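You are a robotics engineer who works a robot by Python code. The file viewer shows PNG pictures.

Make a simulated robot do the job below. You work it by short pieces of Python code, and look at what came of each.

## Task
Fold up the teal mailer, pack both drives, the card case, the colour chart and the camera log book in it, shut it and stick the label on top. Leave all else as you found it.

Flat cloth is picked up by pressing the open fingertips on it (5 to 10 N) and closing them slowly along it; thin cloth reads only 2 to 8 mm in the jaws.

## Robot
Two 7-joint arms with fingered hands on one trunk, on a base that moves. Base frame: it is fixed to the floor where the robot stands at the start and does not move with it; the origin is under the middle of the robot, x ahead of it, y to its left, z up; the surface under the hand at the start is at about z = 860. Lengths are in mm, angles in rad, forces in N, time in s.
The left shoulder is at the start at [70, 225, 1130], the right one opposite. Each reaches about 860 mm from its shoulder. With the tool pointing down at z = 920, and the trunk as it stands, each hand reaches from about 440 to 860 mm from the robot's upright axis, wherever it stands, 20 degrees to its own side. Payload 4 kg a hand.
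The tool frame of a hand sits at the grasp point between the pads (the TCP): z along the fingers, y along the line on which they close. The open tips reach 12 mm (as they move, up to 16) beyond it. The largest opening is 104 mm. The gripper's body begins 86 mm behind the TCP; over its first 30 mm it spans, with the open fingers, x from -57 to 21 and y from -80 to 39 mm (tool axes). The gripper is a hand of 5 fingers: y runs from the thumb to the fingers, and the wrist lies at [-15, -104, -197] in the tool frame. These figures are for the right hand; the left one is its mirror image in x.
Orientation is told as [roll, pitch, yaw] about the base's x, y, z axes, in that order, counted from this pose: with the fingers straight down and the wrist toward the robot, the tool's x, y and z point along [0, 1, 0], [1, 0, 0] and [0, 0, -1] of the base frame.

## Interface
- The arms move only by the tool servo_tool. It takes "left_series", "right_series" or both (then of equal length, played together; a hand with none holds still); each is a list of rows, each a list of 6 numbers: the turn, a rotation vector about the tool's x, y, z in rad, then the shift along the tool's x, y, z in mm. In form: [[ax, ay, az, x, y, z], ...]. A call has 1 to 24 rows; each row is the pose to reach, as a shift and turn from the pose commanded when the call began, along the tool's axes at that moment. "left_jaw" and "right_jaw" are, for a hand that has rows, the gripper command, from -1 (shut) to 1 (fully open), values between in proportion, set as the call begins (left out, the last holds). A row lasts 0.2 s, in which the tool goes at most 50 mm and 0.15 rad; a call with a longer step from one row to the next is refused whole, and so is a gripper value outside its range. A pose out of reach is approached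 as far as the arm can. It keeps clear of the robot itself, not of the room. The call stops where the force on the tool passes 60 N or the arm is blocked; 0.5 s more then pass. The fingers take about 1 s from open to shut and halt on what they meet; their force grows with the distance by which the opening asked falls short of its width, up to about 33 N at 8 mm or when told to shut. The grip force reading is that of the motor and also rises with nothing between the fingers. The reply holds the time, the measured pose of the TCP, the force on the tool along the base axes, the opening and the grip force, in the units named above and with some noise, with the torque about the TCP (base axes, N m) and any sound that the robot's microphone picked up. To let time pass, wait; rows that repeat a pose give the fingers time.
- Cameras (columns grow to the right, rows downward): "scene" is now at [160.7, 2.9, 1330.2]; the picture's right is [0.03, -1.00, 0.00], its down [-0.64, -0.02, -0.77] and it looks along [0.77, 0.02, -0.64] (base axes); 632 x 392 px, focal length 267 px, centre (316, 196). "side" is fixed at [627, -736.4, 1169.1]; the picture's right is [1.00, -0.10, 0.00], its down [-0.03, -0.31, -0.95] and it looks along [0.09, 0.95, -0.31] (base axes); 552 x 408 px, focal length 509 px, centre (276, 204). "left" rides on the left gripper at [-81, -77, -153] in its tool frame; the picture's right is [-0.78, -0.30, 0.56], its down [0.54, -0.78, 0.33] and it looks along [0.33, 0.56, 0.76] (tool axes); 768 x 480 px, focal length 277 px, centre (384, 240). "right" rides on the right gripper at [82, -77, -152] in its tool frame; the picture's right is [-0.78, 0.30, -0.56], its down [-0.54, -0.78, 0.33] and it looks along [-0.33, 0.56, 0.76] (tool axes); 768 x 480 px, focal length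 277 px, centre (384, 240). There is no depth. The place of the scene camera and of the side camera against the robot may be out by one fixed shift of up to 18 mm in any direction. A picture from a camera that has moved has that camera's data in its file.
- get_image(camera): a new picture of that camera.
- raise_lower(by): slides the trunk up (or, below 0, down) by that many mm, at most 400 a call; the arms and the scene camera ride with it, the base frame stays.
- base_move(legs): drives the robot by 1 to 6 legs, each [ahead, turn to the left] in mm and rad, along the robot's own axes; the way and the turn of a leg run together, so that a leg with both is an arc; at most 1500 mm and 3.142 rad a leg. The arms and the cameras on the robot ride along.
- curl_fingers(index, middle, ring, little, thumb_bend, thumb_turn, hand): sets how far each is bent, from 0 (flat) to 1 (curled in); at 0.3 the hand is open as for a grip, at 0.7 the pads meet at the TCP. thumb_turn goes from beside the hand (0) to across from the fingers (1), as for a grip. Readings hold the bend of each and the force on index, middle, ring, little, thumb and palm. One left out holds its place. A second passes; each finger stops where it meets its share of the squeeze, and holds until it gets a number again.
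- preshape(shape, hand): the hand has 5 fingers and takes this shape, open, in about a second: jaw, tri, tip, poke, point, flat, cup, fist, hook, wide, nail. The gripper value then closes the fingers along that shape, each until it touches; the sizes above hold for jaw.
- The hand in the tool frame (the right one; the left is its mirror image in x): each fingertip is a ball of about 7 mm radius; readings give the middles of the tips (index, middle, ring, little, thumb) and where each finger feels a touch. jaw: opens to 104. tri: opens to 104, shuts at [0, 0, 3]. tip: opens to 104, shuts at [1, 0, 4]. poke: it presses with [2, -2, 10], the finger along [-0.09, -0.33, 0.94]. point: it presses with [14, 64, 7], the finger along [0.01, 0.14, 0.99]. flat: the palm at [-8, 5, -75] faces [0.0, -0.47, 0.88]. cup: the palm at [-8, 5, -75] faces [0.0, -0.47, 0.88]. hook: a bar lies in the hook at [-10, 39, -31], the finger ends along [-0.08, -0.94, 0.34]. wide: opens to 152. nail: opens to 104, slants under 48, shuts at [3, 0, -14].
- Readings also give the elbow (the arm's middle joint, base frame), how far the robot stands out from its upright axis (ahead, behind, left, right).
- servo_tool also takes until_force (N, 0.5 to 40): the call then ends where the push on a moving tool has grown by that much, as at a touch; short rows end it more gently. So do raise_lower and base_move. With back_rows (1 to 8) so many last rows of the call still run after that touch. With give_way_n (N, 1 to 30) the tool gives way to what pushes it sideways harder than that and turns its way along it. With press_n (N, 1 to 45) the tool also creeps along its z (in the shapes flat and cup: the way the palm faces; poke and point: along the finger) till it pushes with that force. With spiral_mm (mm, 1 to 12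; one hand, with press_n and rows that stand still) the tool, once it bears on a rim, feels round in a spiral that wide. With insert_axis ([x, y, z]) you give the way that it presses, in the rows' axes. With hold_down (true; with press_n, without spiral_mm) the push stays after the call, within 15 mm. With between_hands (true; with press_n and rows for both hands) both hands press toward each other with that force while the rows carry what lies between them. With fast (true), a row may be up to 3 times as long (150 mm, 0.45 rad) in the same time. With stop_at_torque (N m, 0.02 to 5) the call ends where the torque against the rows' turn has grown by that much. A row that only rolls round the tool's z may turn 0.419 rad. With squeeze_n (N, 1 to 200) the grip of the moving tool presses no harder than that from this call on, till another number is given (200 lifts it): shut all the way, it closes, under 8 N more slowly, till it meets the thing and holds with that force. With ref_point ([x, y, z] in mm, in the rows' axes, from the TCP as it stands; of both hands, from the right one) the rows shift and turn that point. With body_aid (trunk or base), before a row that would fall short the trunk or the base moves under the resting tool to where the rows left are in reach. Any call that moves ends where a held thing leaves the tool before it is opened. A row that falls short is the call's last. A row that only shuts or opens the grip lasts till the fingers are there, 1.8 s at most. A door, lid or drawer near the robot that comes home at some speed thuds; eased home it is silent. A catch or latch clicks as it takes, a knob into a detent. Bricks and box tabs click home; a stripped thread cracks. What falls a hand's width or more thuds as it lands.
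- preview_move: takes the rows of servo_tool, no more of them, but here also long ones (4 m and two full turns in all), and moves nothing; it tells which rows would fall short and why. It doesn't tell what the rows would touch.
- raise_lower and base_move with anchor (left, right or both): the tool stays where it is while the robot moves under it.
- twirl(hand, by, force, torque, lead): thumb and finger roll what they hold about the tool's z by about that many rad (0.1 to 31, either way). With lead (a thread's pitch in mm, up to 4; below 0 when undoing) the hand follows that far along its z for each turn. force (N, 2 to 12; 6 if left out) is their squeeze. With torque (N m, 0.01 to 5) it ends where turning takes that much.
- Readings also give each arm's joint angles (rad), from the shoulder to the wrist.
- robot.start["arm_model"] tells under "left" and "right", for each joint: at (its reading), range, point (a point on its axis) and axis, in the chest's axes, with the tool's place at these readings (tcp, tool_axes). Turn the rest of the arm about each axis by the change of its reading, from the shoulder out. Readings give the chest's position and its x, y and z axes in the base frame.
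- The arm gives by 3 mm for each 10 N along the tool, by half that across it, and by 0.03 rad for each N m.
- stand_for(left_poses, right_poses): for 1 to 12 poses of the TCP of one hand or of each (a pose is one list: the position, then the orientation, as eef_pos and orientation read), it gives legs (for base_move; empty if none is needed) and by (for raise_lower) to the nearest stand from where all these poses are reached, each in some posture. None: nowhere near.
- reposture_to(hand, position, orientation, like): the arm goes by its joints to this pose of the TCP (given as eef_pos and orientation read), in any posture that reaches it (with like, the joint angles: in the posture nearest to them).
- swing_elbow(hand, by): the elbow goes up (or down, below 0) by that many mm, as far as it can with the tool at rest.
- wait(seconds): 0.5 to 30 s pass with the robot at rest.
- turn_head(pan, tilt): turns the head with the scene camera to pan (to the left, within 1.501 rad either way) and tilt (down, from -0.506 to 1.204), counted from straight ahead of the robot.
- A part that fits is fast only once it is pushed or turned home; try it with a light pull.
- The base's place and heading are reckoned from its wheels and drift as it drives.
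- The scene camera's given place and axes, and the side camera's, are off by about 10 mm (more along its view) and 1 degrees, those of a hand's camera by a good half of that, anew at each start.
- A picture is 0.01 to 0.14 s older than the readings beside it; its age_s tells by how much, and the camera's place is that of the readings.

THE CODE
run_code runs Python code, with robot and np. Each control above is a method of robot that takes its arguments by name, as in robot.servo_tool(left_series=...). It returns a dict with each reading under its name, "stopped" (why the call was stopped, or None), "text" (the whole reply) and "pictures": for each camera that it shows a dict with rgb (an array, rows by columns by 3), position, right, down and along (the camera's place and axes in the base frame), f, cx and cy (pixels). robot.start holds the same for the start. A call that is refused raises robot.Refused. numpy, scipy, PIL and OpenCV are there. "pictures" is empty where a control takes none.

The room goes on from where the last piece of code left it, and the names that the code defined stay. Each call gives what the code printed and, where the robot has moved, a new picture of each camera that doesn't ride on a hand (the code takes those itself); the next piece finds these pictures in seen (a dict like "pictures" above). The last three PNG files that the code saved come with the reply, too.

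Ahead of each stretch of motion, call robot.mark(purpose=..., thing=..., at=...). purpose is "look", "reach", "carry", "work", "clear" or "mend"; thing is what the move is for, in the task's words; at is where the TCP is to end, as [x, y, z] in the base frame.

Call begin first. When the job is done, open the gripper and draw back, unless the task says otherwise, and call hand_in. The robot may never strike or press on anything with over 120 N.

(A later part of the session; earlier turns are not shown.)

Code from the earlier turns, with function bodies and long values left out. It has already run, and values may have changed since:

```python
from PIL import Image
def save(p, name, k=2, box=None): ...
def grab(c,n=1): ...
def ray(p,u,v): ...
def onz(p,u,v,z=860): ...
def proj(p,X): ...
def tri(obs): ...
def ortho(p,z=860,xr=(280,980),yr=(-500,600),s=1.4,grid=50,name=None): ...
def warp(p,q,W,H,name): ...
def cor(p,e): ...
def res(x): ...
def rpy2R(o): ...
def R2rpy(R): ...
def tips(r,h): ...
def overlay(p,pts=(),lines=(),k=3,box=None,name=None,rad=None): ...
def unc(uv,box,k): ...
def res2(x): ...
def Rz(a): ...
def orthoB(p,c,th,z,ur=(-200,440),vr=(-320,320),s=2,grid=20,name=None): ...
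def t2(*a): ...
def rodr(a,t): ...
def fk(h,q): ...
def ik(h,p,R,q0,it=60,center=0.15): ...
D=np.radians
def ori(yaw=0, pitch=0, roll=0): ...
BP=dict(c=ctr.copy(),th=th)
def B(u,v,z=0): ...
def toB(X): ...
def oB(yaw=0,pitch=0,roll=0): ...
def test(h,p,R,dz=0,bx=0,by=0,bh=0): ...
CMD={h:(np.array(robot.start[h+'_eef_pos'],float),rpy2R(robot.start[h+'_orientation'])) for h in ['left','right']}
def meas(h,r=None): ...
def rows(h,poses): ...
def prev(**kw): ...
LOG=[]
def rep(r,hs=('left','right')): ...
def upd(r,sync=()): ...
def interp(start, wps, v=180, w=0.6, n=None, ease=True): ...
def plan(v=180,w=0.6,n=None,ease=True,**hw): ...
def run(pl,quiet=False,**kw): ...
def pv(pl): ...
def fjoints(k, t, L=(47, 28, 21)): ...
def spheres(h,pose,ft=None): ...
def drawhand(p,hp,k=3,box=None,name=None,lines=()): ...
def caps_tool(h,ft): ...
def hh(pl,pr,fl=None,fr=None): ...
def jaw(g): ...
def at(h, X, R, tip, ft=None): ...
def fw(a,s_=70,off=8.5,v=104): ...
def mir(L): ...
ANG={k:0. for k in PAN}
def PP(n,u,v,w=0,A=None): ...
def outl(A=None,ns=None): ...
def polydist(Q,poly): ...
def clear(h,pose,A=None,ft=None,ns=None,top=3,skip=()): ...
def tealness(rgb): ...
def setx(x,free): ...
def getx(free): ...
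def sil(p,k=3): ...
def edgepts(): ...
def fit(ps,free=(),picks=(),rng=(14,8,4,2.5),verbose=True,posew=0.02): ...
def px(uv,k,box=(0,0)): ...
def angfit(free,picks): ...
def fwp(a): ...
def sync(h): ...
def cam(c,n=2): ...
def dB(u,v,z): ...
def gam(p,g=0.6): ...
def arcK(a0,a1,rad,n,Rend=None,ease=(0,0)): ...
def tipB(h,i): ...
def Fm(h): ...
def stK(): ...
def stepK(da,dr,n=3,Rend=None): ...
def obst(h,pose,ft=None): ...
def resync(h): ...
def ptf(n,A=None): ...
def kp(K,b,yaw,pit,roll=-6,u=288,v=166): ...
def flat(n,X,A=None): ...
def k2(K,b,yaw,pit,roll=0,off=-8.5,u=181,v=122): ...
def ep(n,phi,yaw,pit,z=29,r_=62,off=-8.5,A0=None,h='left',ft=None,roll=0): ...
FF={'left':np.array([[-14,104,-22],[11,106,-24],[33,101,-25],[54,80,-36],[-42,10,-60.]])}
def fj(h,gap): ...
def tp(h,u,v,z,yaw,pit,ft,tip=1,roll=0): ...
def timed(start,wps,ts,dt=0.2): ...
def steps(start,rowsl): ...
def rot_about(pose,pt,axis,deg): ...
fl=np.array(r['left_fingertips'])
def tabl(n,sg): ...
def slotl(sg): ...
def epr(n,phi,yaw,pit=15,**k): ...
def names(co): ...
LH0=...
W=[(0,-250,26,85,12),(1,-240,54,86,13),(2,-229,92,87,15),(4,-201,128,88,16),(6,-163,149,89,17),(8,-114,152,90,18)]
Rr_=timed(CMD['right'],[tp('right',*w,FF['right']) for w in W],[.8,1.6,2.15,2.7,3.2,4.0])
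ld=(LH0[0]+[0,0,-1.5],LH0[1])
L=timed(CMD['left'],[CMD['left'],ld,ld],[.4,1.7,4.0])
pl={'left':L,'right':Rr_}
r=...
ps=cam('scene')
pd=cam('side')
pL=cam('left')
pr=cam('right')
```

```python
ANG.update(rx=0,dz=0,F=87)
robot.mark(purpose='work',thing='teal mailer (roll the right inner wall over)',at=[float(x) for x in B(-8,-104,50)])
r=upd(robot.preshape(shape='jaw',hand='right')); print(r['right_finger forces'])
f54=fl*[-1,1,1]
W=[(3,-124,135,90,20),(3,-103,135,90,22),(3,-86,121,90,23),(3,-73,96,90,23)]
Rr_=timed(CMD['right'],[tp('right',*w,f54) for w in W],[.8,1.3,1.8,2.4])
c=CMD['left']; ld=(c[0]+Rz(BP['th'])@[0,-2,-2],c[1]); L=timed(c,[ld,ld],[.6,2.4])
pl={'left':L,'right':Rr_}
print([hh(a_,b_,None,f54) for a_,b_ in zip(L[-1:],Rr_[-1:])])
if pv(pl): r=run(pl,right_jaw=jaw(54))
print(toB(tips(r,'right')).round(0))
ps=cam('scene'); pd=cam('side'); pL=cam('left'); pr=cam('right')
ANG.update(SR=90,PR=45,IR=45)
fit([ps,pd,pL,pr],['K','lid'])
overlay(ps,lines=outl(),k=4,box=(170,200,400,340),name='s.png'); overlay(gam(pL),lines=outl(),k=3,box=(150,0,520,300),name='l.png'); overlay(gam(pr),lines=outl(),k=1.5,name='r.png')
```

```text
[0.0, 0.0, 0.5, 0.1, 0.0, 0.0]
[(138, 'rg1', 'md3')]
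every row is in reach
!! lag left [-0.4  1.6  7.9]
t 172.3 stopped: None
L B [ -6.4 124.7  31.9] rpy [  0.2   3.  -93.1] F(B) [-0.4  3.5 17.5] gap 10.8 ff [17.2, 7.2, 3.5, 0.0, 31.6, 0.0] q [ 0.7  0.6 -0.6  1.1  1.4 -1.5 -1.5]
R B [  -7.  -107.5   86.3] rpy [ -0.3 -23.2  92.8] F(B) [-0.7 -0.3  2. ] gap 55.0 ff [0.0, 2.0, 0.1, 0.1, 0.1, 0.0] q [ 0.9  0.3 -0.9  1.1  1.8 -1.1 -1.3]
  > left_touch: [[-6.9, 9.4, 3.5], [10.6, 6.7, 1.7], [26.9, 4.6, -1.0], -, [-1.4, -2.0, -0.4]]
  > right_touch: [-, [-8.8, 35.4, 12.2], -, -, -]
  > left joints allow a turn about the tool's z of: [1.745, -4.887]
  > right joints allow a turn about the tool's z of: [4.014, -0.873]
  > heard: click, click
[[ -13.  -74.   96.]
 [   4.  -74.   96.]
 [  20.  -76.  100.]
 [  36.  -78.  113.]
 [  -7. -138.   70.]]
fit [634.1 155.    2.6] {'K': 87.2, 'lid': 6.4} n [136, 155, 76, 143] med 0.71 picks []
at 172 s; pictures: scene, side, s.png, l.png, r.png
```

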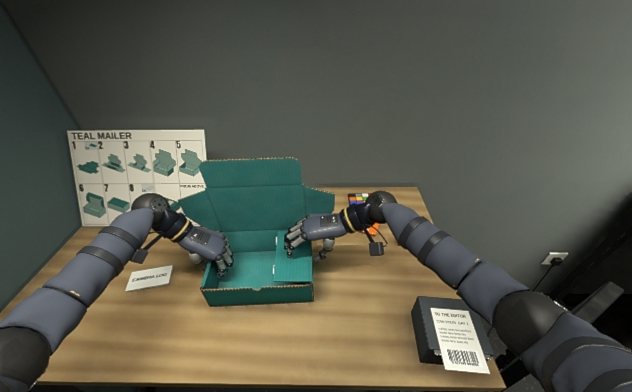

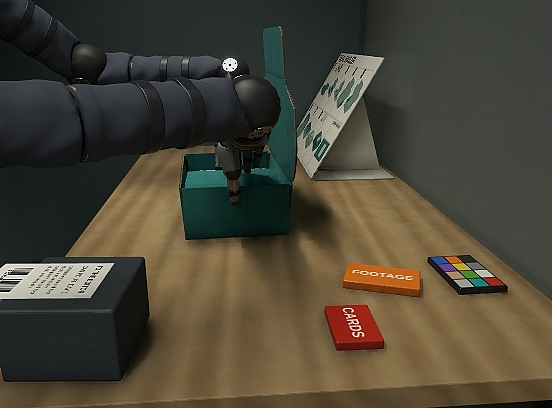

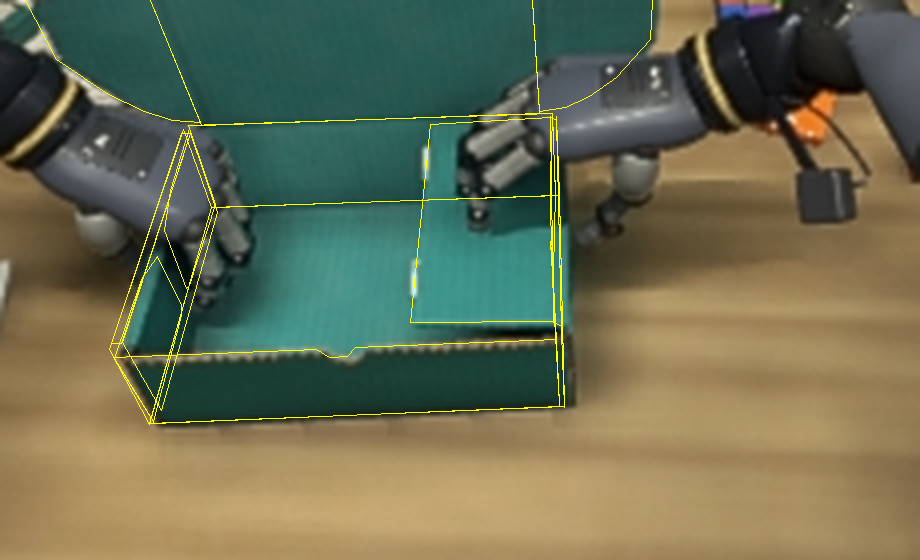

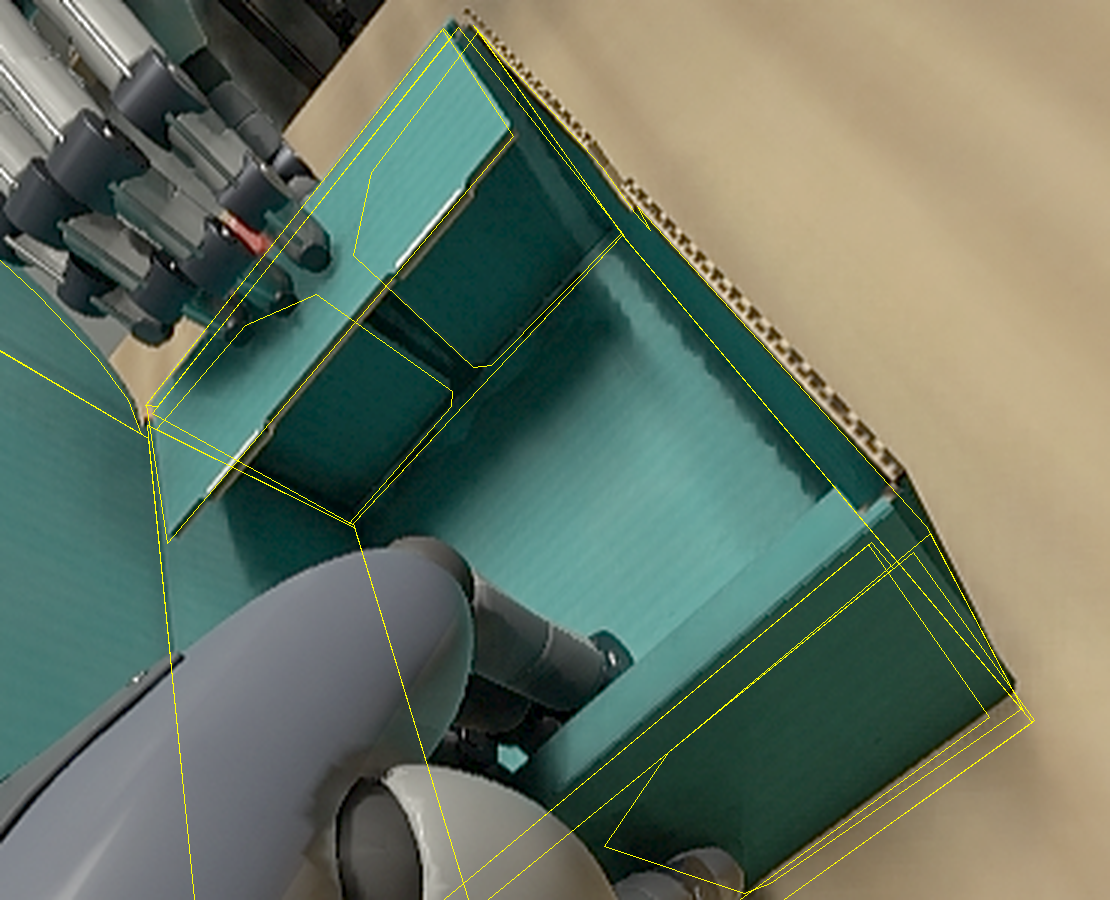

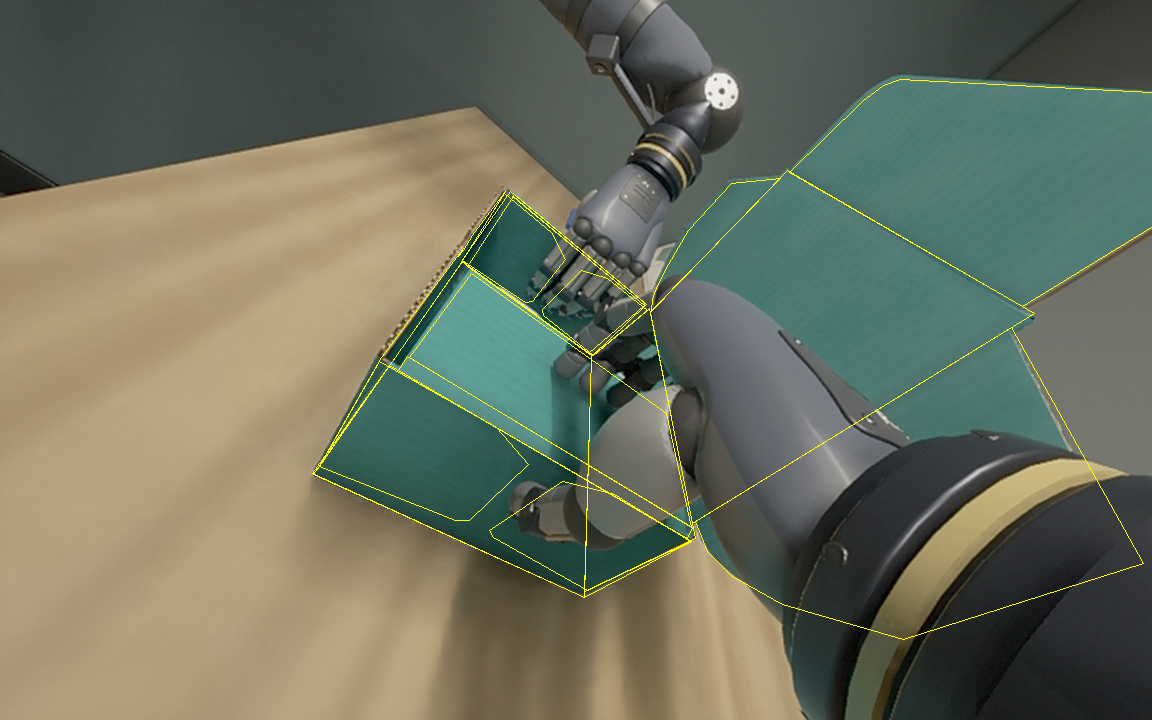

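```python
BP.update(c=np.array([633.6,149.8]),th=D(2.8))
fr=np.array(r['right_fingertips'])
W=[(-8,-136,58,90,18),(-8,-135,41,90,11)]
Rr_=timed(CMD['right'],[tp('right',*w,fr,tip=4) for w in W],[.6,1.2])
if pv({'right':Rr_}): r=run({'right':Rr_},until_force=12)
print(toB(tips(r,'right')).round(0))
if not r['stopped']:
    robot.mark(purpose='work',thing='teal mailer (press the right tabs home)',at=[float(x) for x in B(-7,-122,36)])
    Rr_=timed(CMD['right'],[(B(-7,-114,43),oB(90,7))],[.6])
    r=run({'right':Rr_},right_jaw=jaw(28)); print(toB(tips(r,'right')).round(0))
    Rr_=timed(CMD['right'],[(B(-7,-121.5,37),oB(90,2))],[.6]); Rr_+=[Rr_[-1]]*6
    r=run({'right':Rr_},right_jaw=-1); print(toB(tips(r,'right')).round(1),r['right_fingertips'])
ps=cam('scene',4); pd=cam('side'); pL=cam('left',4); pr=cam('right')
ANG.update(SR=90,PR=90,IR=90)
overlay(gam(ps),k=6,box=(180,220,340,320),name='s.png'); overlay(gam(pL),k=4,box=(200,0,480,220),name='l.png'); overlay(gam(pr),k=4,box=(200,80,480,330),name='r.png')
```

```text
every row is in reach
t 174.4 stopped: None
R B [  -7.3 -101.6   52.4] rpy [ -0.2 -11.3  92.8] F(B) [1.6 0.3 2.8] gap 54.1 ff [0.5, 1.8, 0.0, 0.0, 0.0, 0.0] q [ 0.9  0.2 -1.   1.1  1.6 -1.1 -1.1]
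  > left_touch: [[-7.1, 8.8, 2.3], [10.0, 6.8, 2.2], [27.2, 5.6, -1.0], -, [-1.7, -1.9, 0.3]]
  > right_touch: [[6.0, 29.6, 7.9], [-14.0, 31.8, 10.5], -, -, -]
  > right joints allow a turn about the tool's z of: [2.618, -0.698]
[[ -13.  -67.   55.]
 [   4.  -67.   55.]
 [  20.  -68.   59.]
 [  36.  -67.   72.]
 [  -7. -135.   42.]]
t 175.7 stopped: stopped in row 3 (right hand): the held thing left the tool; the commanded pose is now the measured one
R B [  -4.2 -112.7   44.5] rpy [-0.1 -7.6 92.9] F(B) [0.5 1.4 0.3] gap 39.6 ff [1.5, 1.1, 0.0, 0.0, 1.9, 0.0] q [ 0.9  0.2 -1.1  1.1  1.6 -1.1 -1.1]
  > left_touch: [[-6.8, 9.5, 3.6], [10.4, 6.3, 1.5], [27.3, 4.5, -0.2], -, [-2.7, -1.3, 0.6]]
  > right_touch: [[5.8, 23.0, 6.3], [-11.2, 23.2, 6.5], -, -, [0.1, -16.7, 3.1]]
  > right joints allow a turn about the tool's z of: [2.618, -0.698]
  > stopped in row 3 (right hand): the held thing left the tool; the commanded pose is now the measured one
[[ -11.  -84.   45.]
 [   7.  -84.   44.]
 [  23.  -85.   49.]
 [  39.  -89.   61.]
 [  -5. -136.   40.]]
t 178.0 stopped: None
R B [  -6.9 -120.3   39.1] rpy [ 0.1 -2.4 92.9] F(B) [2.  0.1 5.8] gap 22.4 ff [12.0, 6.8, 1.2, 0.2, 19.0, 0.1] q [ 1.   0.2 -1.1  1.1  1.5 -1.1 -1. ]
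  > left_mean force: [-0.01, -0.11, 3.72]
  > left_touch: [[-6.3, 8.4, 3.1], [10.1, 7.4, 2.5], [26.7, 5.5, 0.1], -, [-2.4, -1.2, -0.2]]
  > right_mean force: [1.83, 1.05, 5.45]
  > right_touch: [[7.2, 16.2, 4.8], [-11.4, 14.9, 4.8], [-26.7, 13.8, 1.5], -, [-0.9, -8.3, 1.8]]
  > right joints allow a turn about the tool's z of: [2.618, -0.698]
[[ -12.7 -100.3   35.4]
 [   4.3  -99.6   36.1]
 [  20.5  -99.6   39.9]
 [  36.  -103.6   52.1]
 [  -6.8 -133.4   38.4]] [[5.8, 19.8, 4.5], [-11.2, 20.5, 3.8], [-27.4, 20.7, 0.0], [-42.9, 17.1, -12.4], [-0.1, -13.1, 0.1]]
at 178 s; pictures: scene, side, s.png, l.png, r.png
```

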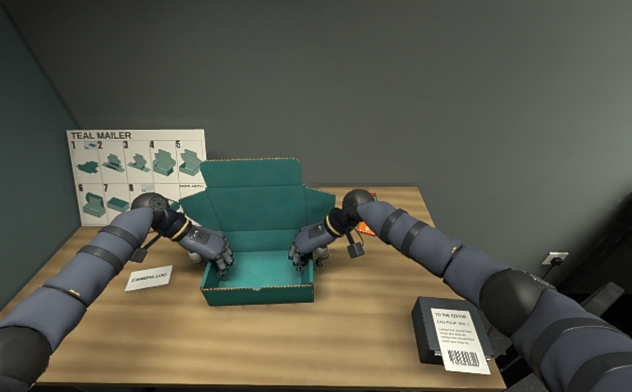

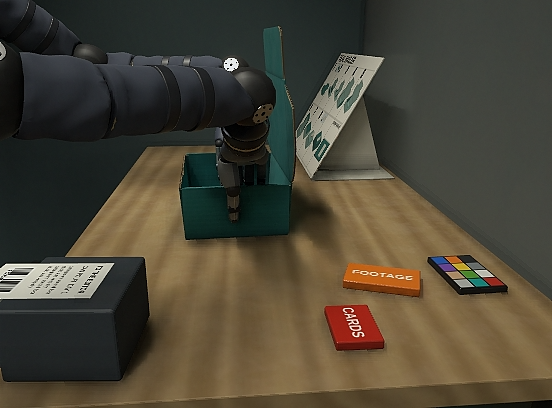

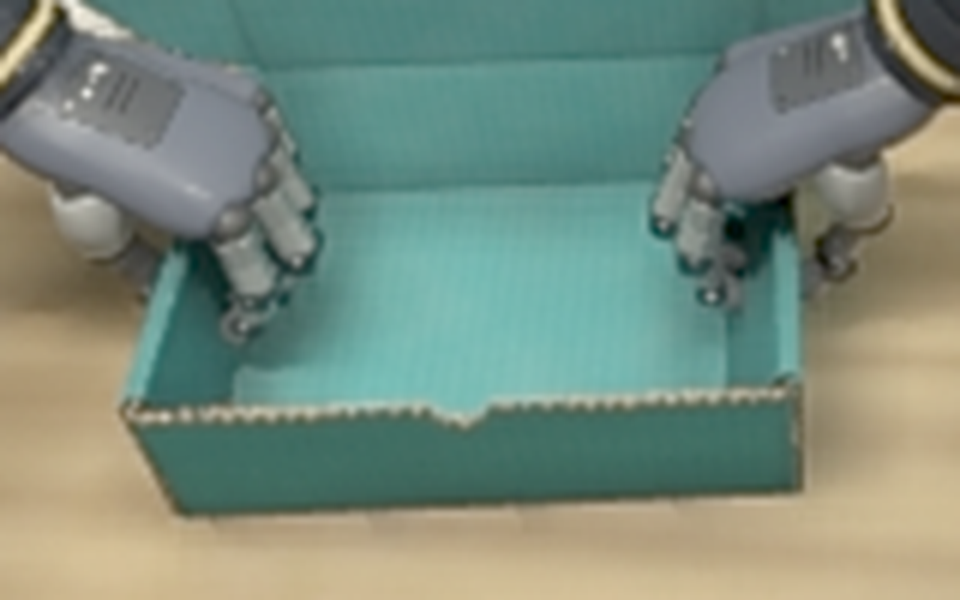

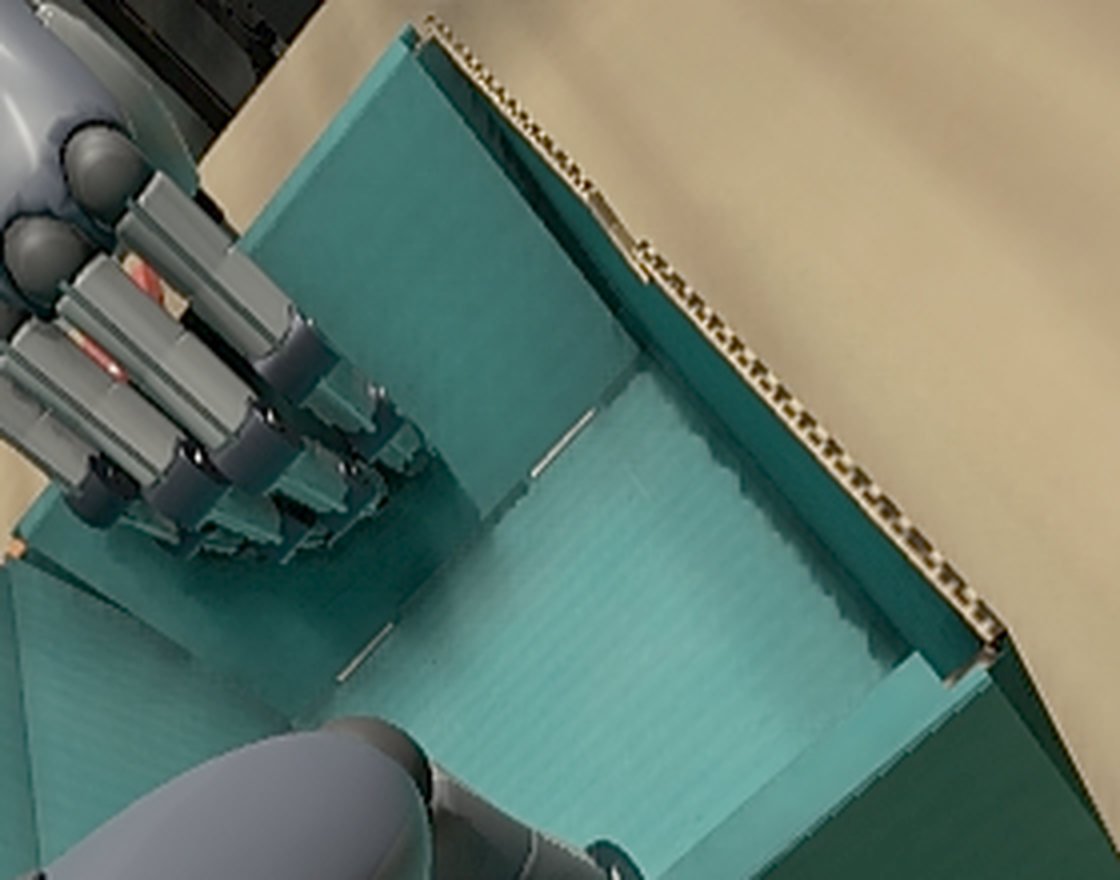

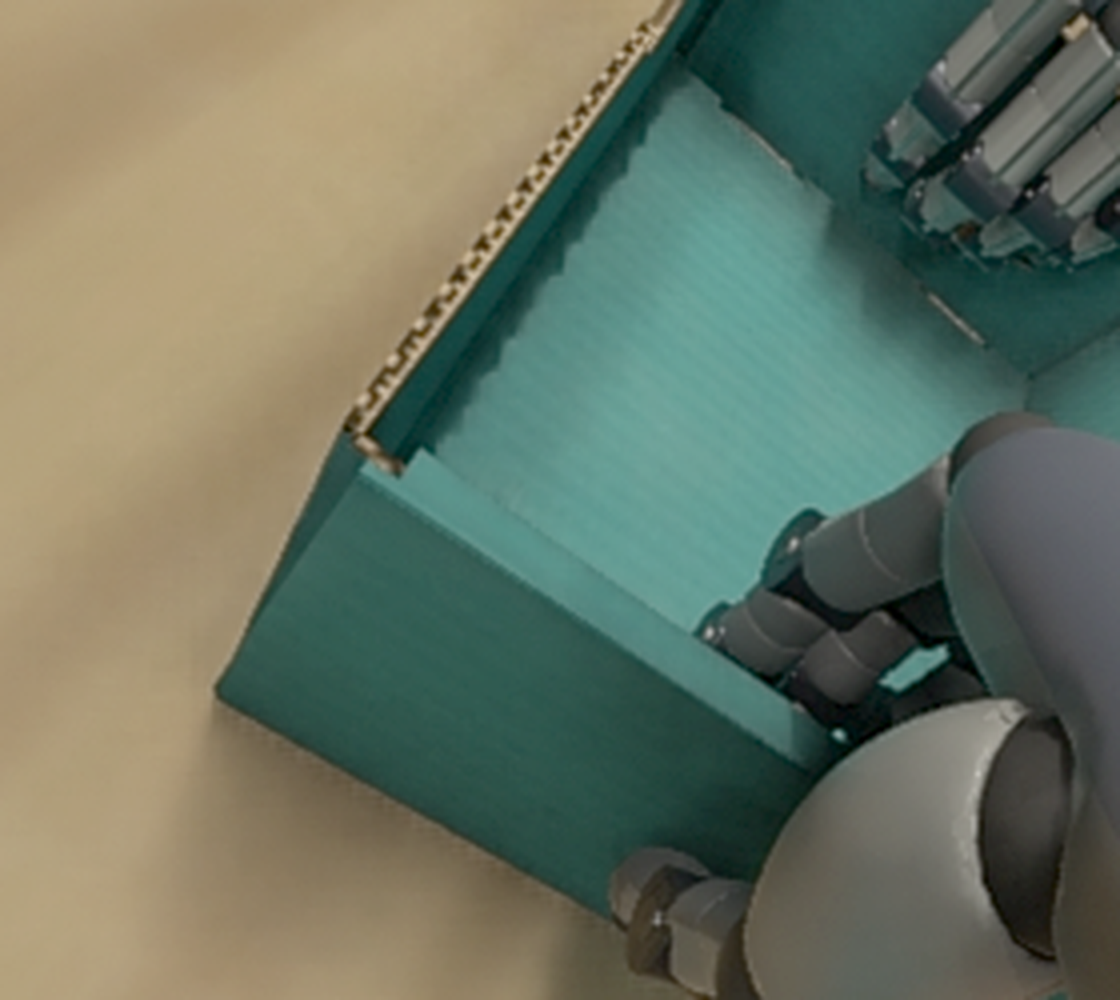

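```python
c=CMD['right']; uax=Rz(BP['th'])@[1,0,0]
t_=rot_about(c,tips(r,'right')[4],uax,4); t_=(t_[0]+[0,0,2.5],t_[1]); print(toB(c[0]),toB(t_[0]),np.degrees(R2rpy(t_[1])))
Rr_=timed(c,[t_],[.6]); Rr_+=[Rr_[-1]]*6
r=run({'right':Rr_}); print(toB(tips(r,'right')).round(1),r['right_fingertips'])
ps=cam('scene',4); pd=cam('side'); pL=cam('left',4); pr=cam('right')
overlay(gam(ps),k=6,box=(180,220,340,320),name='s.png'); overlay(gam(pL),k=4,box=(200,0,480,220),name='l.png'); overlay(gam(pr),k=4,box=(200,80,480,330),name='r.png')
```

```text
[  -7.  -121.5   37. ] [  -7.   -121.43   40.33] [-0.  -6.  92.8]
t 179.9 stopped: None
R B [  -9.4 -123.8   37.4] rpy [ 0.1 -6.  93.2] F(B) [ 1.5 -4.3 -0.7] gap 11.8 ff [13.4, 6.0, 2.3, 1.2, 26.9, 0.1] q [ 0.9  0.2 -1.1  1.1  1.5 -1.1 -1.1]
  > left_mean force: [-0.87, 4.15, 4.28]
  > left_touch: [[-7.1, 8.5, 3.8], [10.6, 7.6, 1.8], [27.3, 5.2, 0.0], -, [-1.8, -1.2, 0.3]]
  > right_mean force: [0.99, -4.71, 0.32]
  > right_touch: [[8.4, 6.9, 2.5], [-11.3, 7.2, 1.7], [-27.2, 7.7, -0.4], [-41.9, 8.3, -12.4], [2.1, -2.1, 1.5]]
  > right joints allow a turn about the tool's z of: [2.618, -0.698]
  > heard: click, click, click, click
[[ -17.6 -112.    35.8]
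 [   1.  -111.4   36. ]
 [  17.3 -111.6   39.8]
 [  33.2 -111.8   50.2]
 [ -11.2 -131.    36.6]] [[8.2, 11.6, 2.8], [-10.4, 12.1, 2.7], [-26.7, 12.2, -1.2], [-42.6, 13.0, -11.5], [1.9, -7.2, 0.0]]
at 180 s; pictures: scene, side, s.png, l.png, r.png
```

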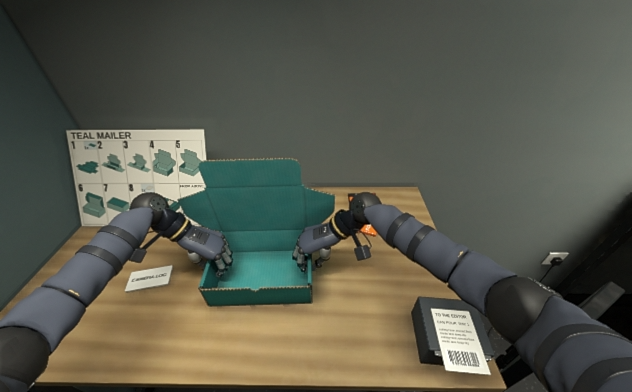

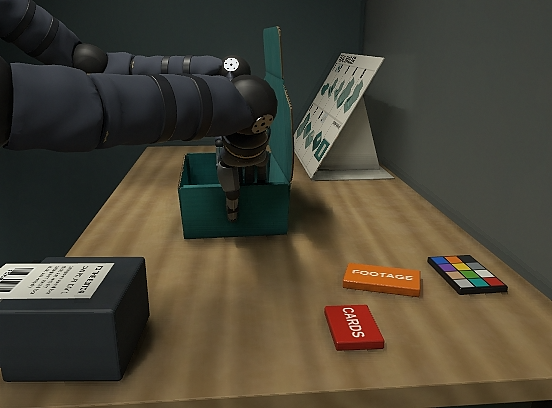

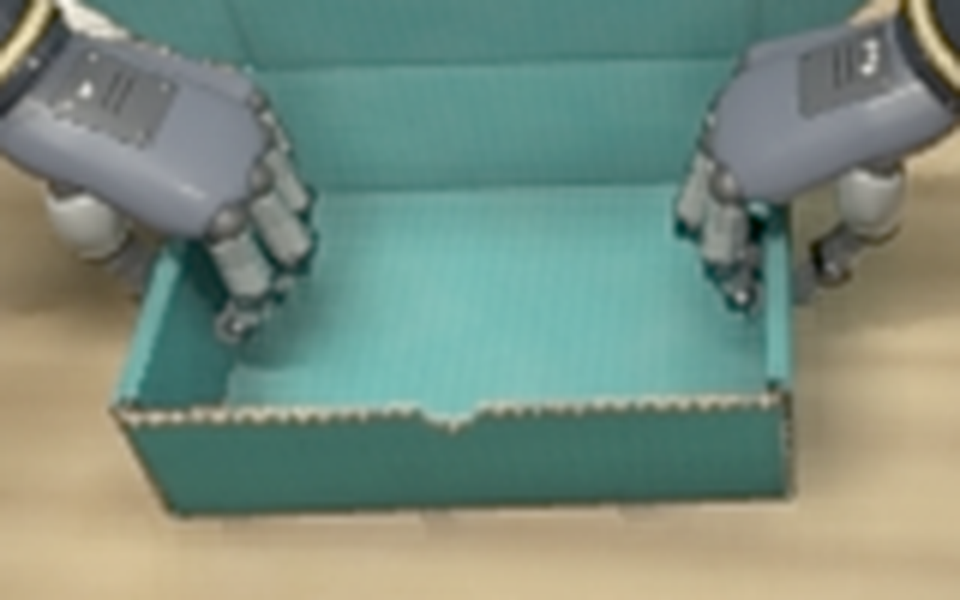

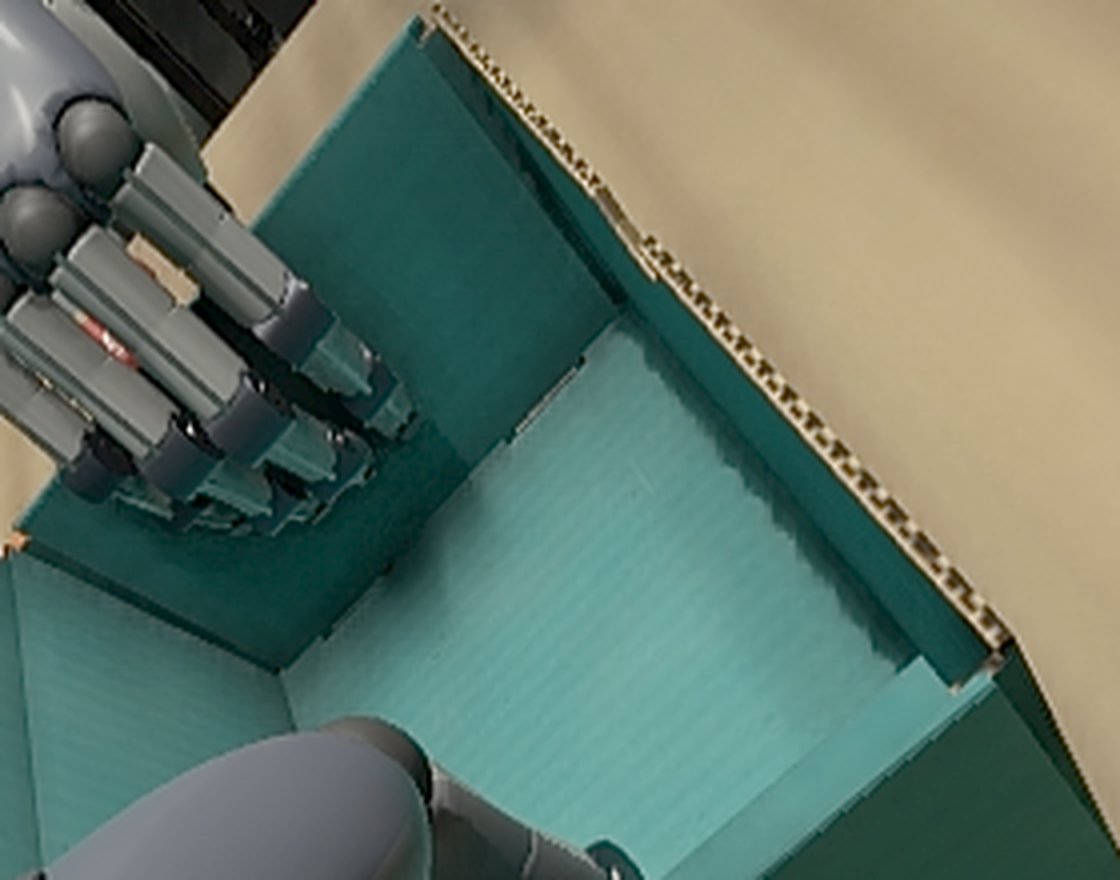

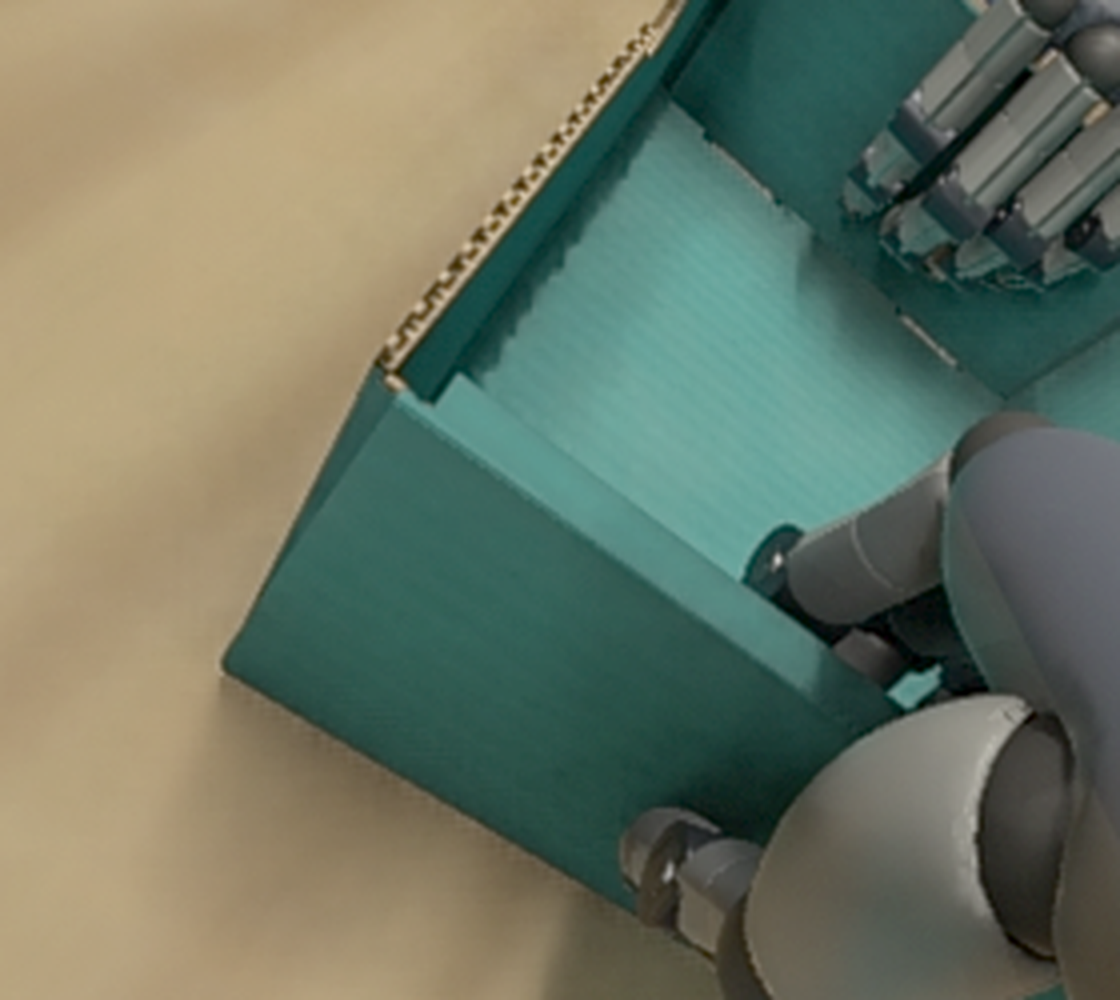

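```python
pl={'left':timed(CMD['left'],[(meas('left')[0]+[0,0,0],CMD['left'][1])],[.4]),'right':timed(CMD['right'],[(meas('right')[0],CMD['right'][1])],[.4])}
for h in pl: pl[h]+=[pl[h][-1]]*2
robot.mark(purpose='clear',thing='teal mailer (side walls)',at=[float(x) for x in pl['right'][-1][0]])
r=run(pl,left_jaw=jaw(36),right_jaw=jaw(36))
print(toB(tips(r,'left')).round(0)[[0,4]],toB(tips(r,'right')).round(0)[[0,4]])
ps=cam('scene',4); pd=cam('side'); pL=cam('left',4); pr=cam('right',4)
overlay(gam(ps),k=6,box=(180,220,340,320),name='s.png'); overlay(gam(pL),k=4,box=(200,0,480,220),name='l.png'); overlay(gam(pr),k=4,box=(200,80,480,330),name='r.png')
```

```text
!! lag left [0.6 2.1 6.8]
t 181.8 stopped: None
L B [ -4.1 130.2  39.4] rpy [  0.2   3.  -93.2] F(B) [ 0.5 -0.5  0.8] gap 36.2 ff [0.1, 0.0, 0.0, 0.0, 0.1, 0.1] q [ 0.7  0.6 -0.6  1.1  1.4 -1.5 -1.5]
R B [ -11.9 -125.5   38. ] rpy [-0.1 -6.2 93. ] F(B) [-0.3 -0.4  0.9] gap 35.7 ff [0.0, 0.0, 0.0, 0.0, 0.0, 0.0] q [ 0.9  0.2 -1.1  1.1  1.5 -1.1 -1.1]
  > left_mean force: [0.18, -0.15, -0.27]
  > right_mean force: [0.11, 0.19, -0.31]
  > left joints allow a turn about the tool's z of: [1.745, -4.887]
  > right joints allow a turn about the tool's z of: [2.793, -0.698]
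  > heard: click, click
[[-13. 106.  34.]
 [ -2. 155.  38.]] [[ -18.  -99.   37.]
 [ -12. -151.   32.]]
at 182 s; pictures: scene, side, s.png, l.png, r.png
```

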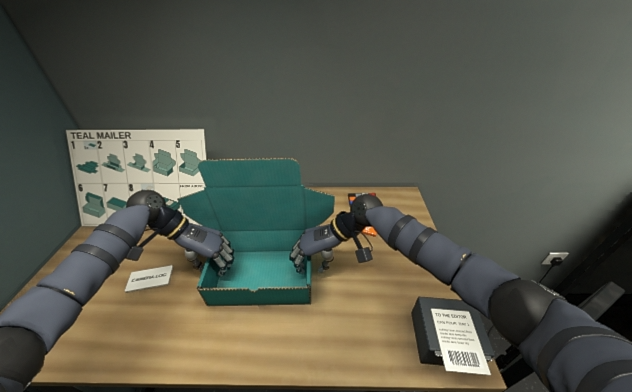

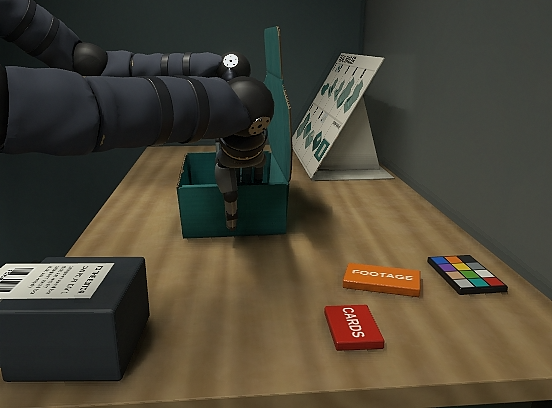

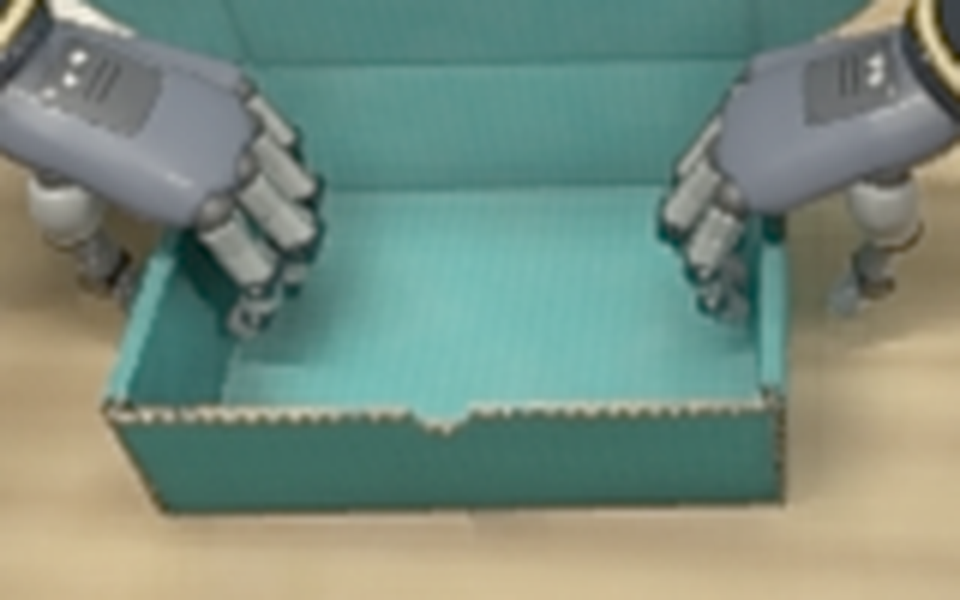

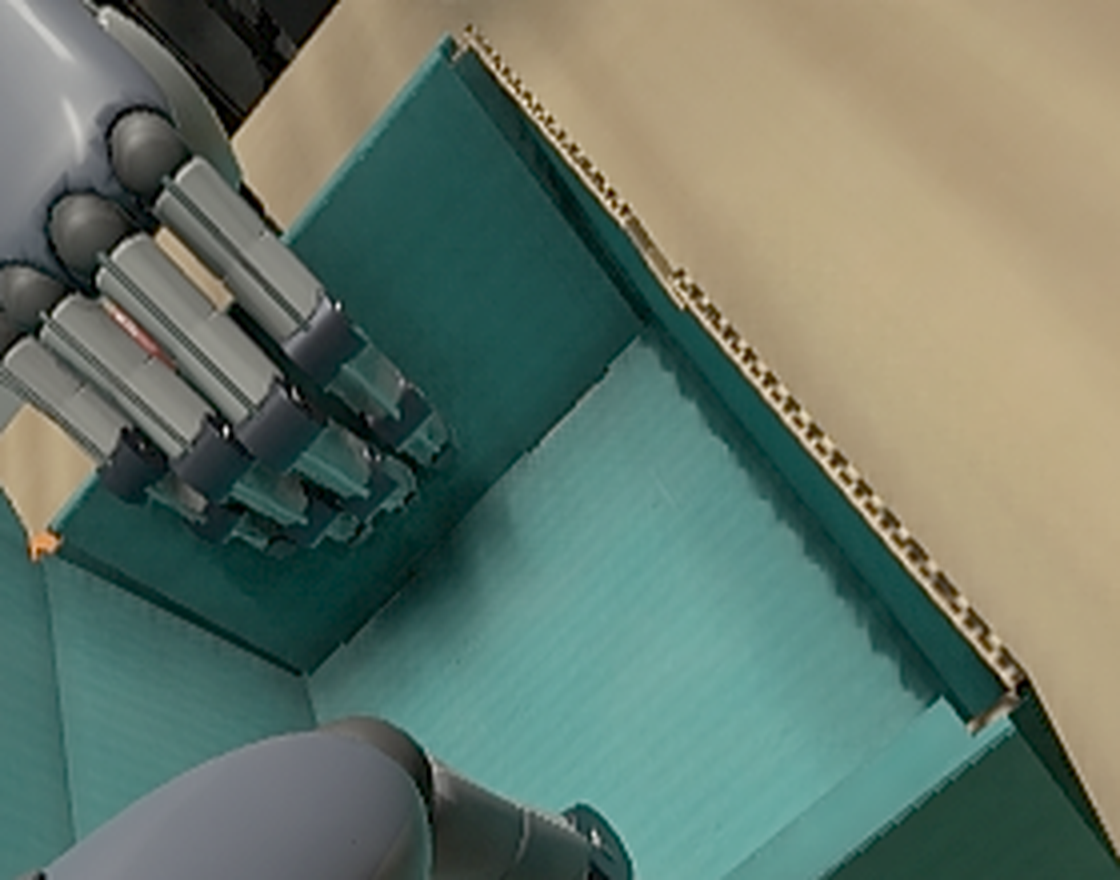

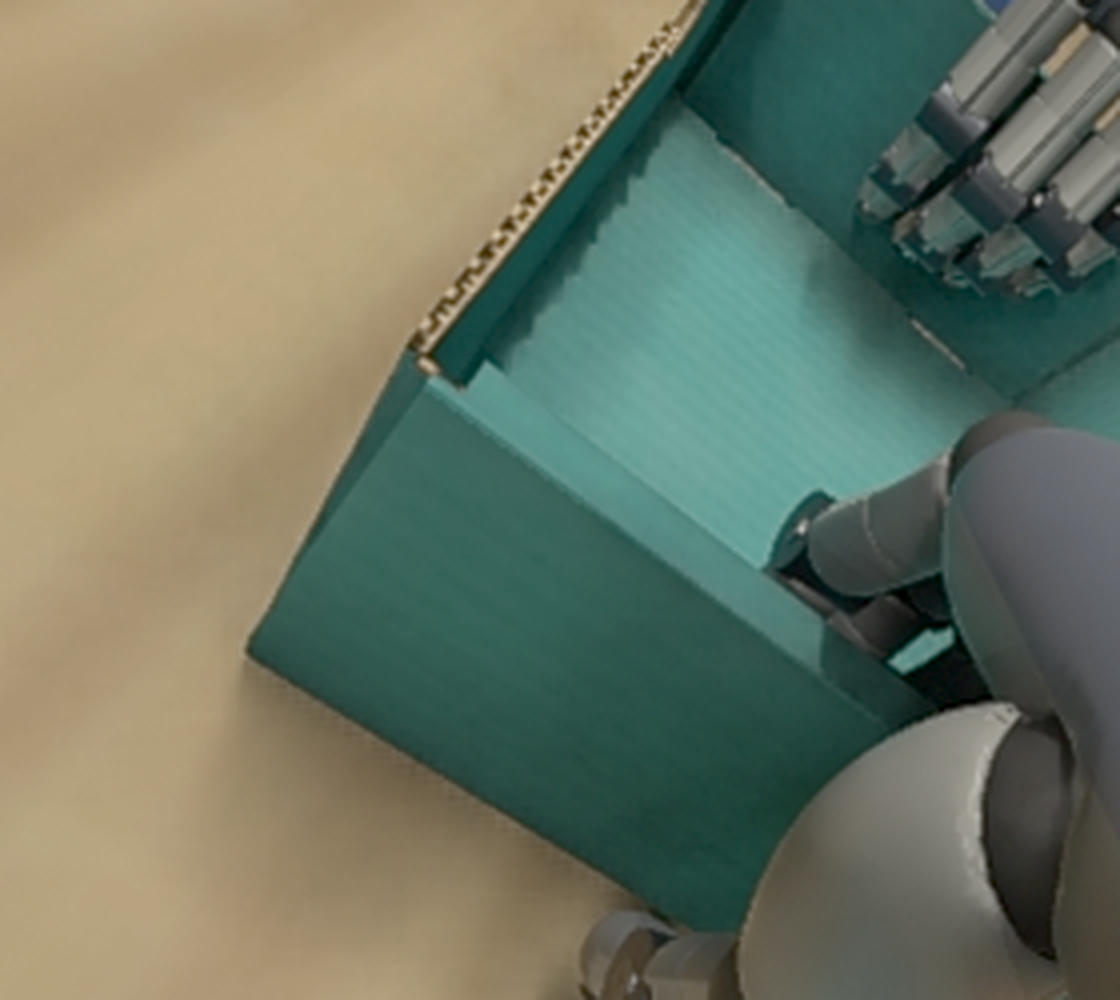

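```python
pr=cam('right',8); pL=cam('left',8)
fit([ps,pd,pL,pr],['K','lid','F'])
def crop_at(p,X,w=44,k=14):
    q=proj(p,X); return overlay(gam(p),k=k,box=(q[0]-w/2,q[1]-w/2,q[0]-w/2+w,q[1]-w/2+w))[:w*k-k,:w*k-k]
ims=[crop_at(pr,B(su*44,120,3)) for su in (-1,1)]+[crop_at(pL,B(su*44,-120,3)) for su in (-1,1)]
Image.fromarray(np.vstack([np.hstack(ims[:2]),np.hstack(ims[2:])])).save('t.png')
overlay(gam(ps),lines=outl(),k=4,box=(160,140,360,320),name='s.png')
```

```text
fit [632.  152.5   1.4] {'K': 87.4, 'lid': 6.7, 'F': 88.3} n [137, 161, 110, 69] med 0.69 picks []
at 182 s; pictures: t.png, s.png
```

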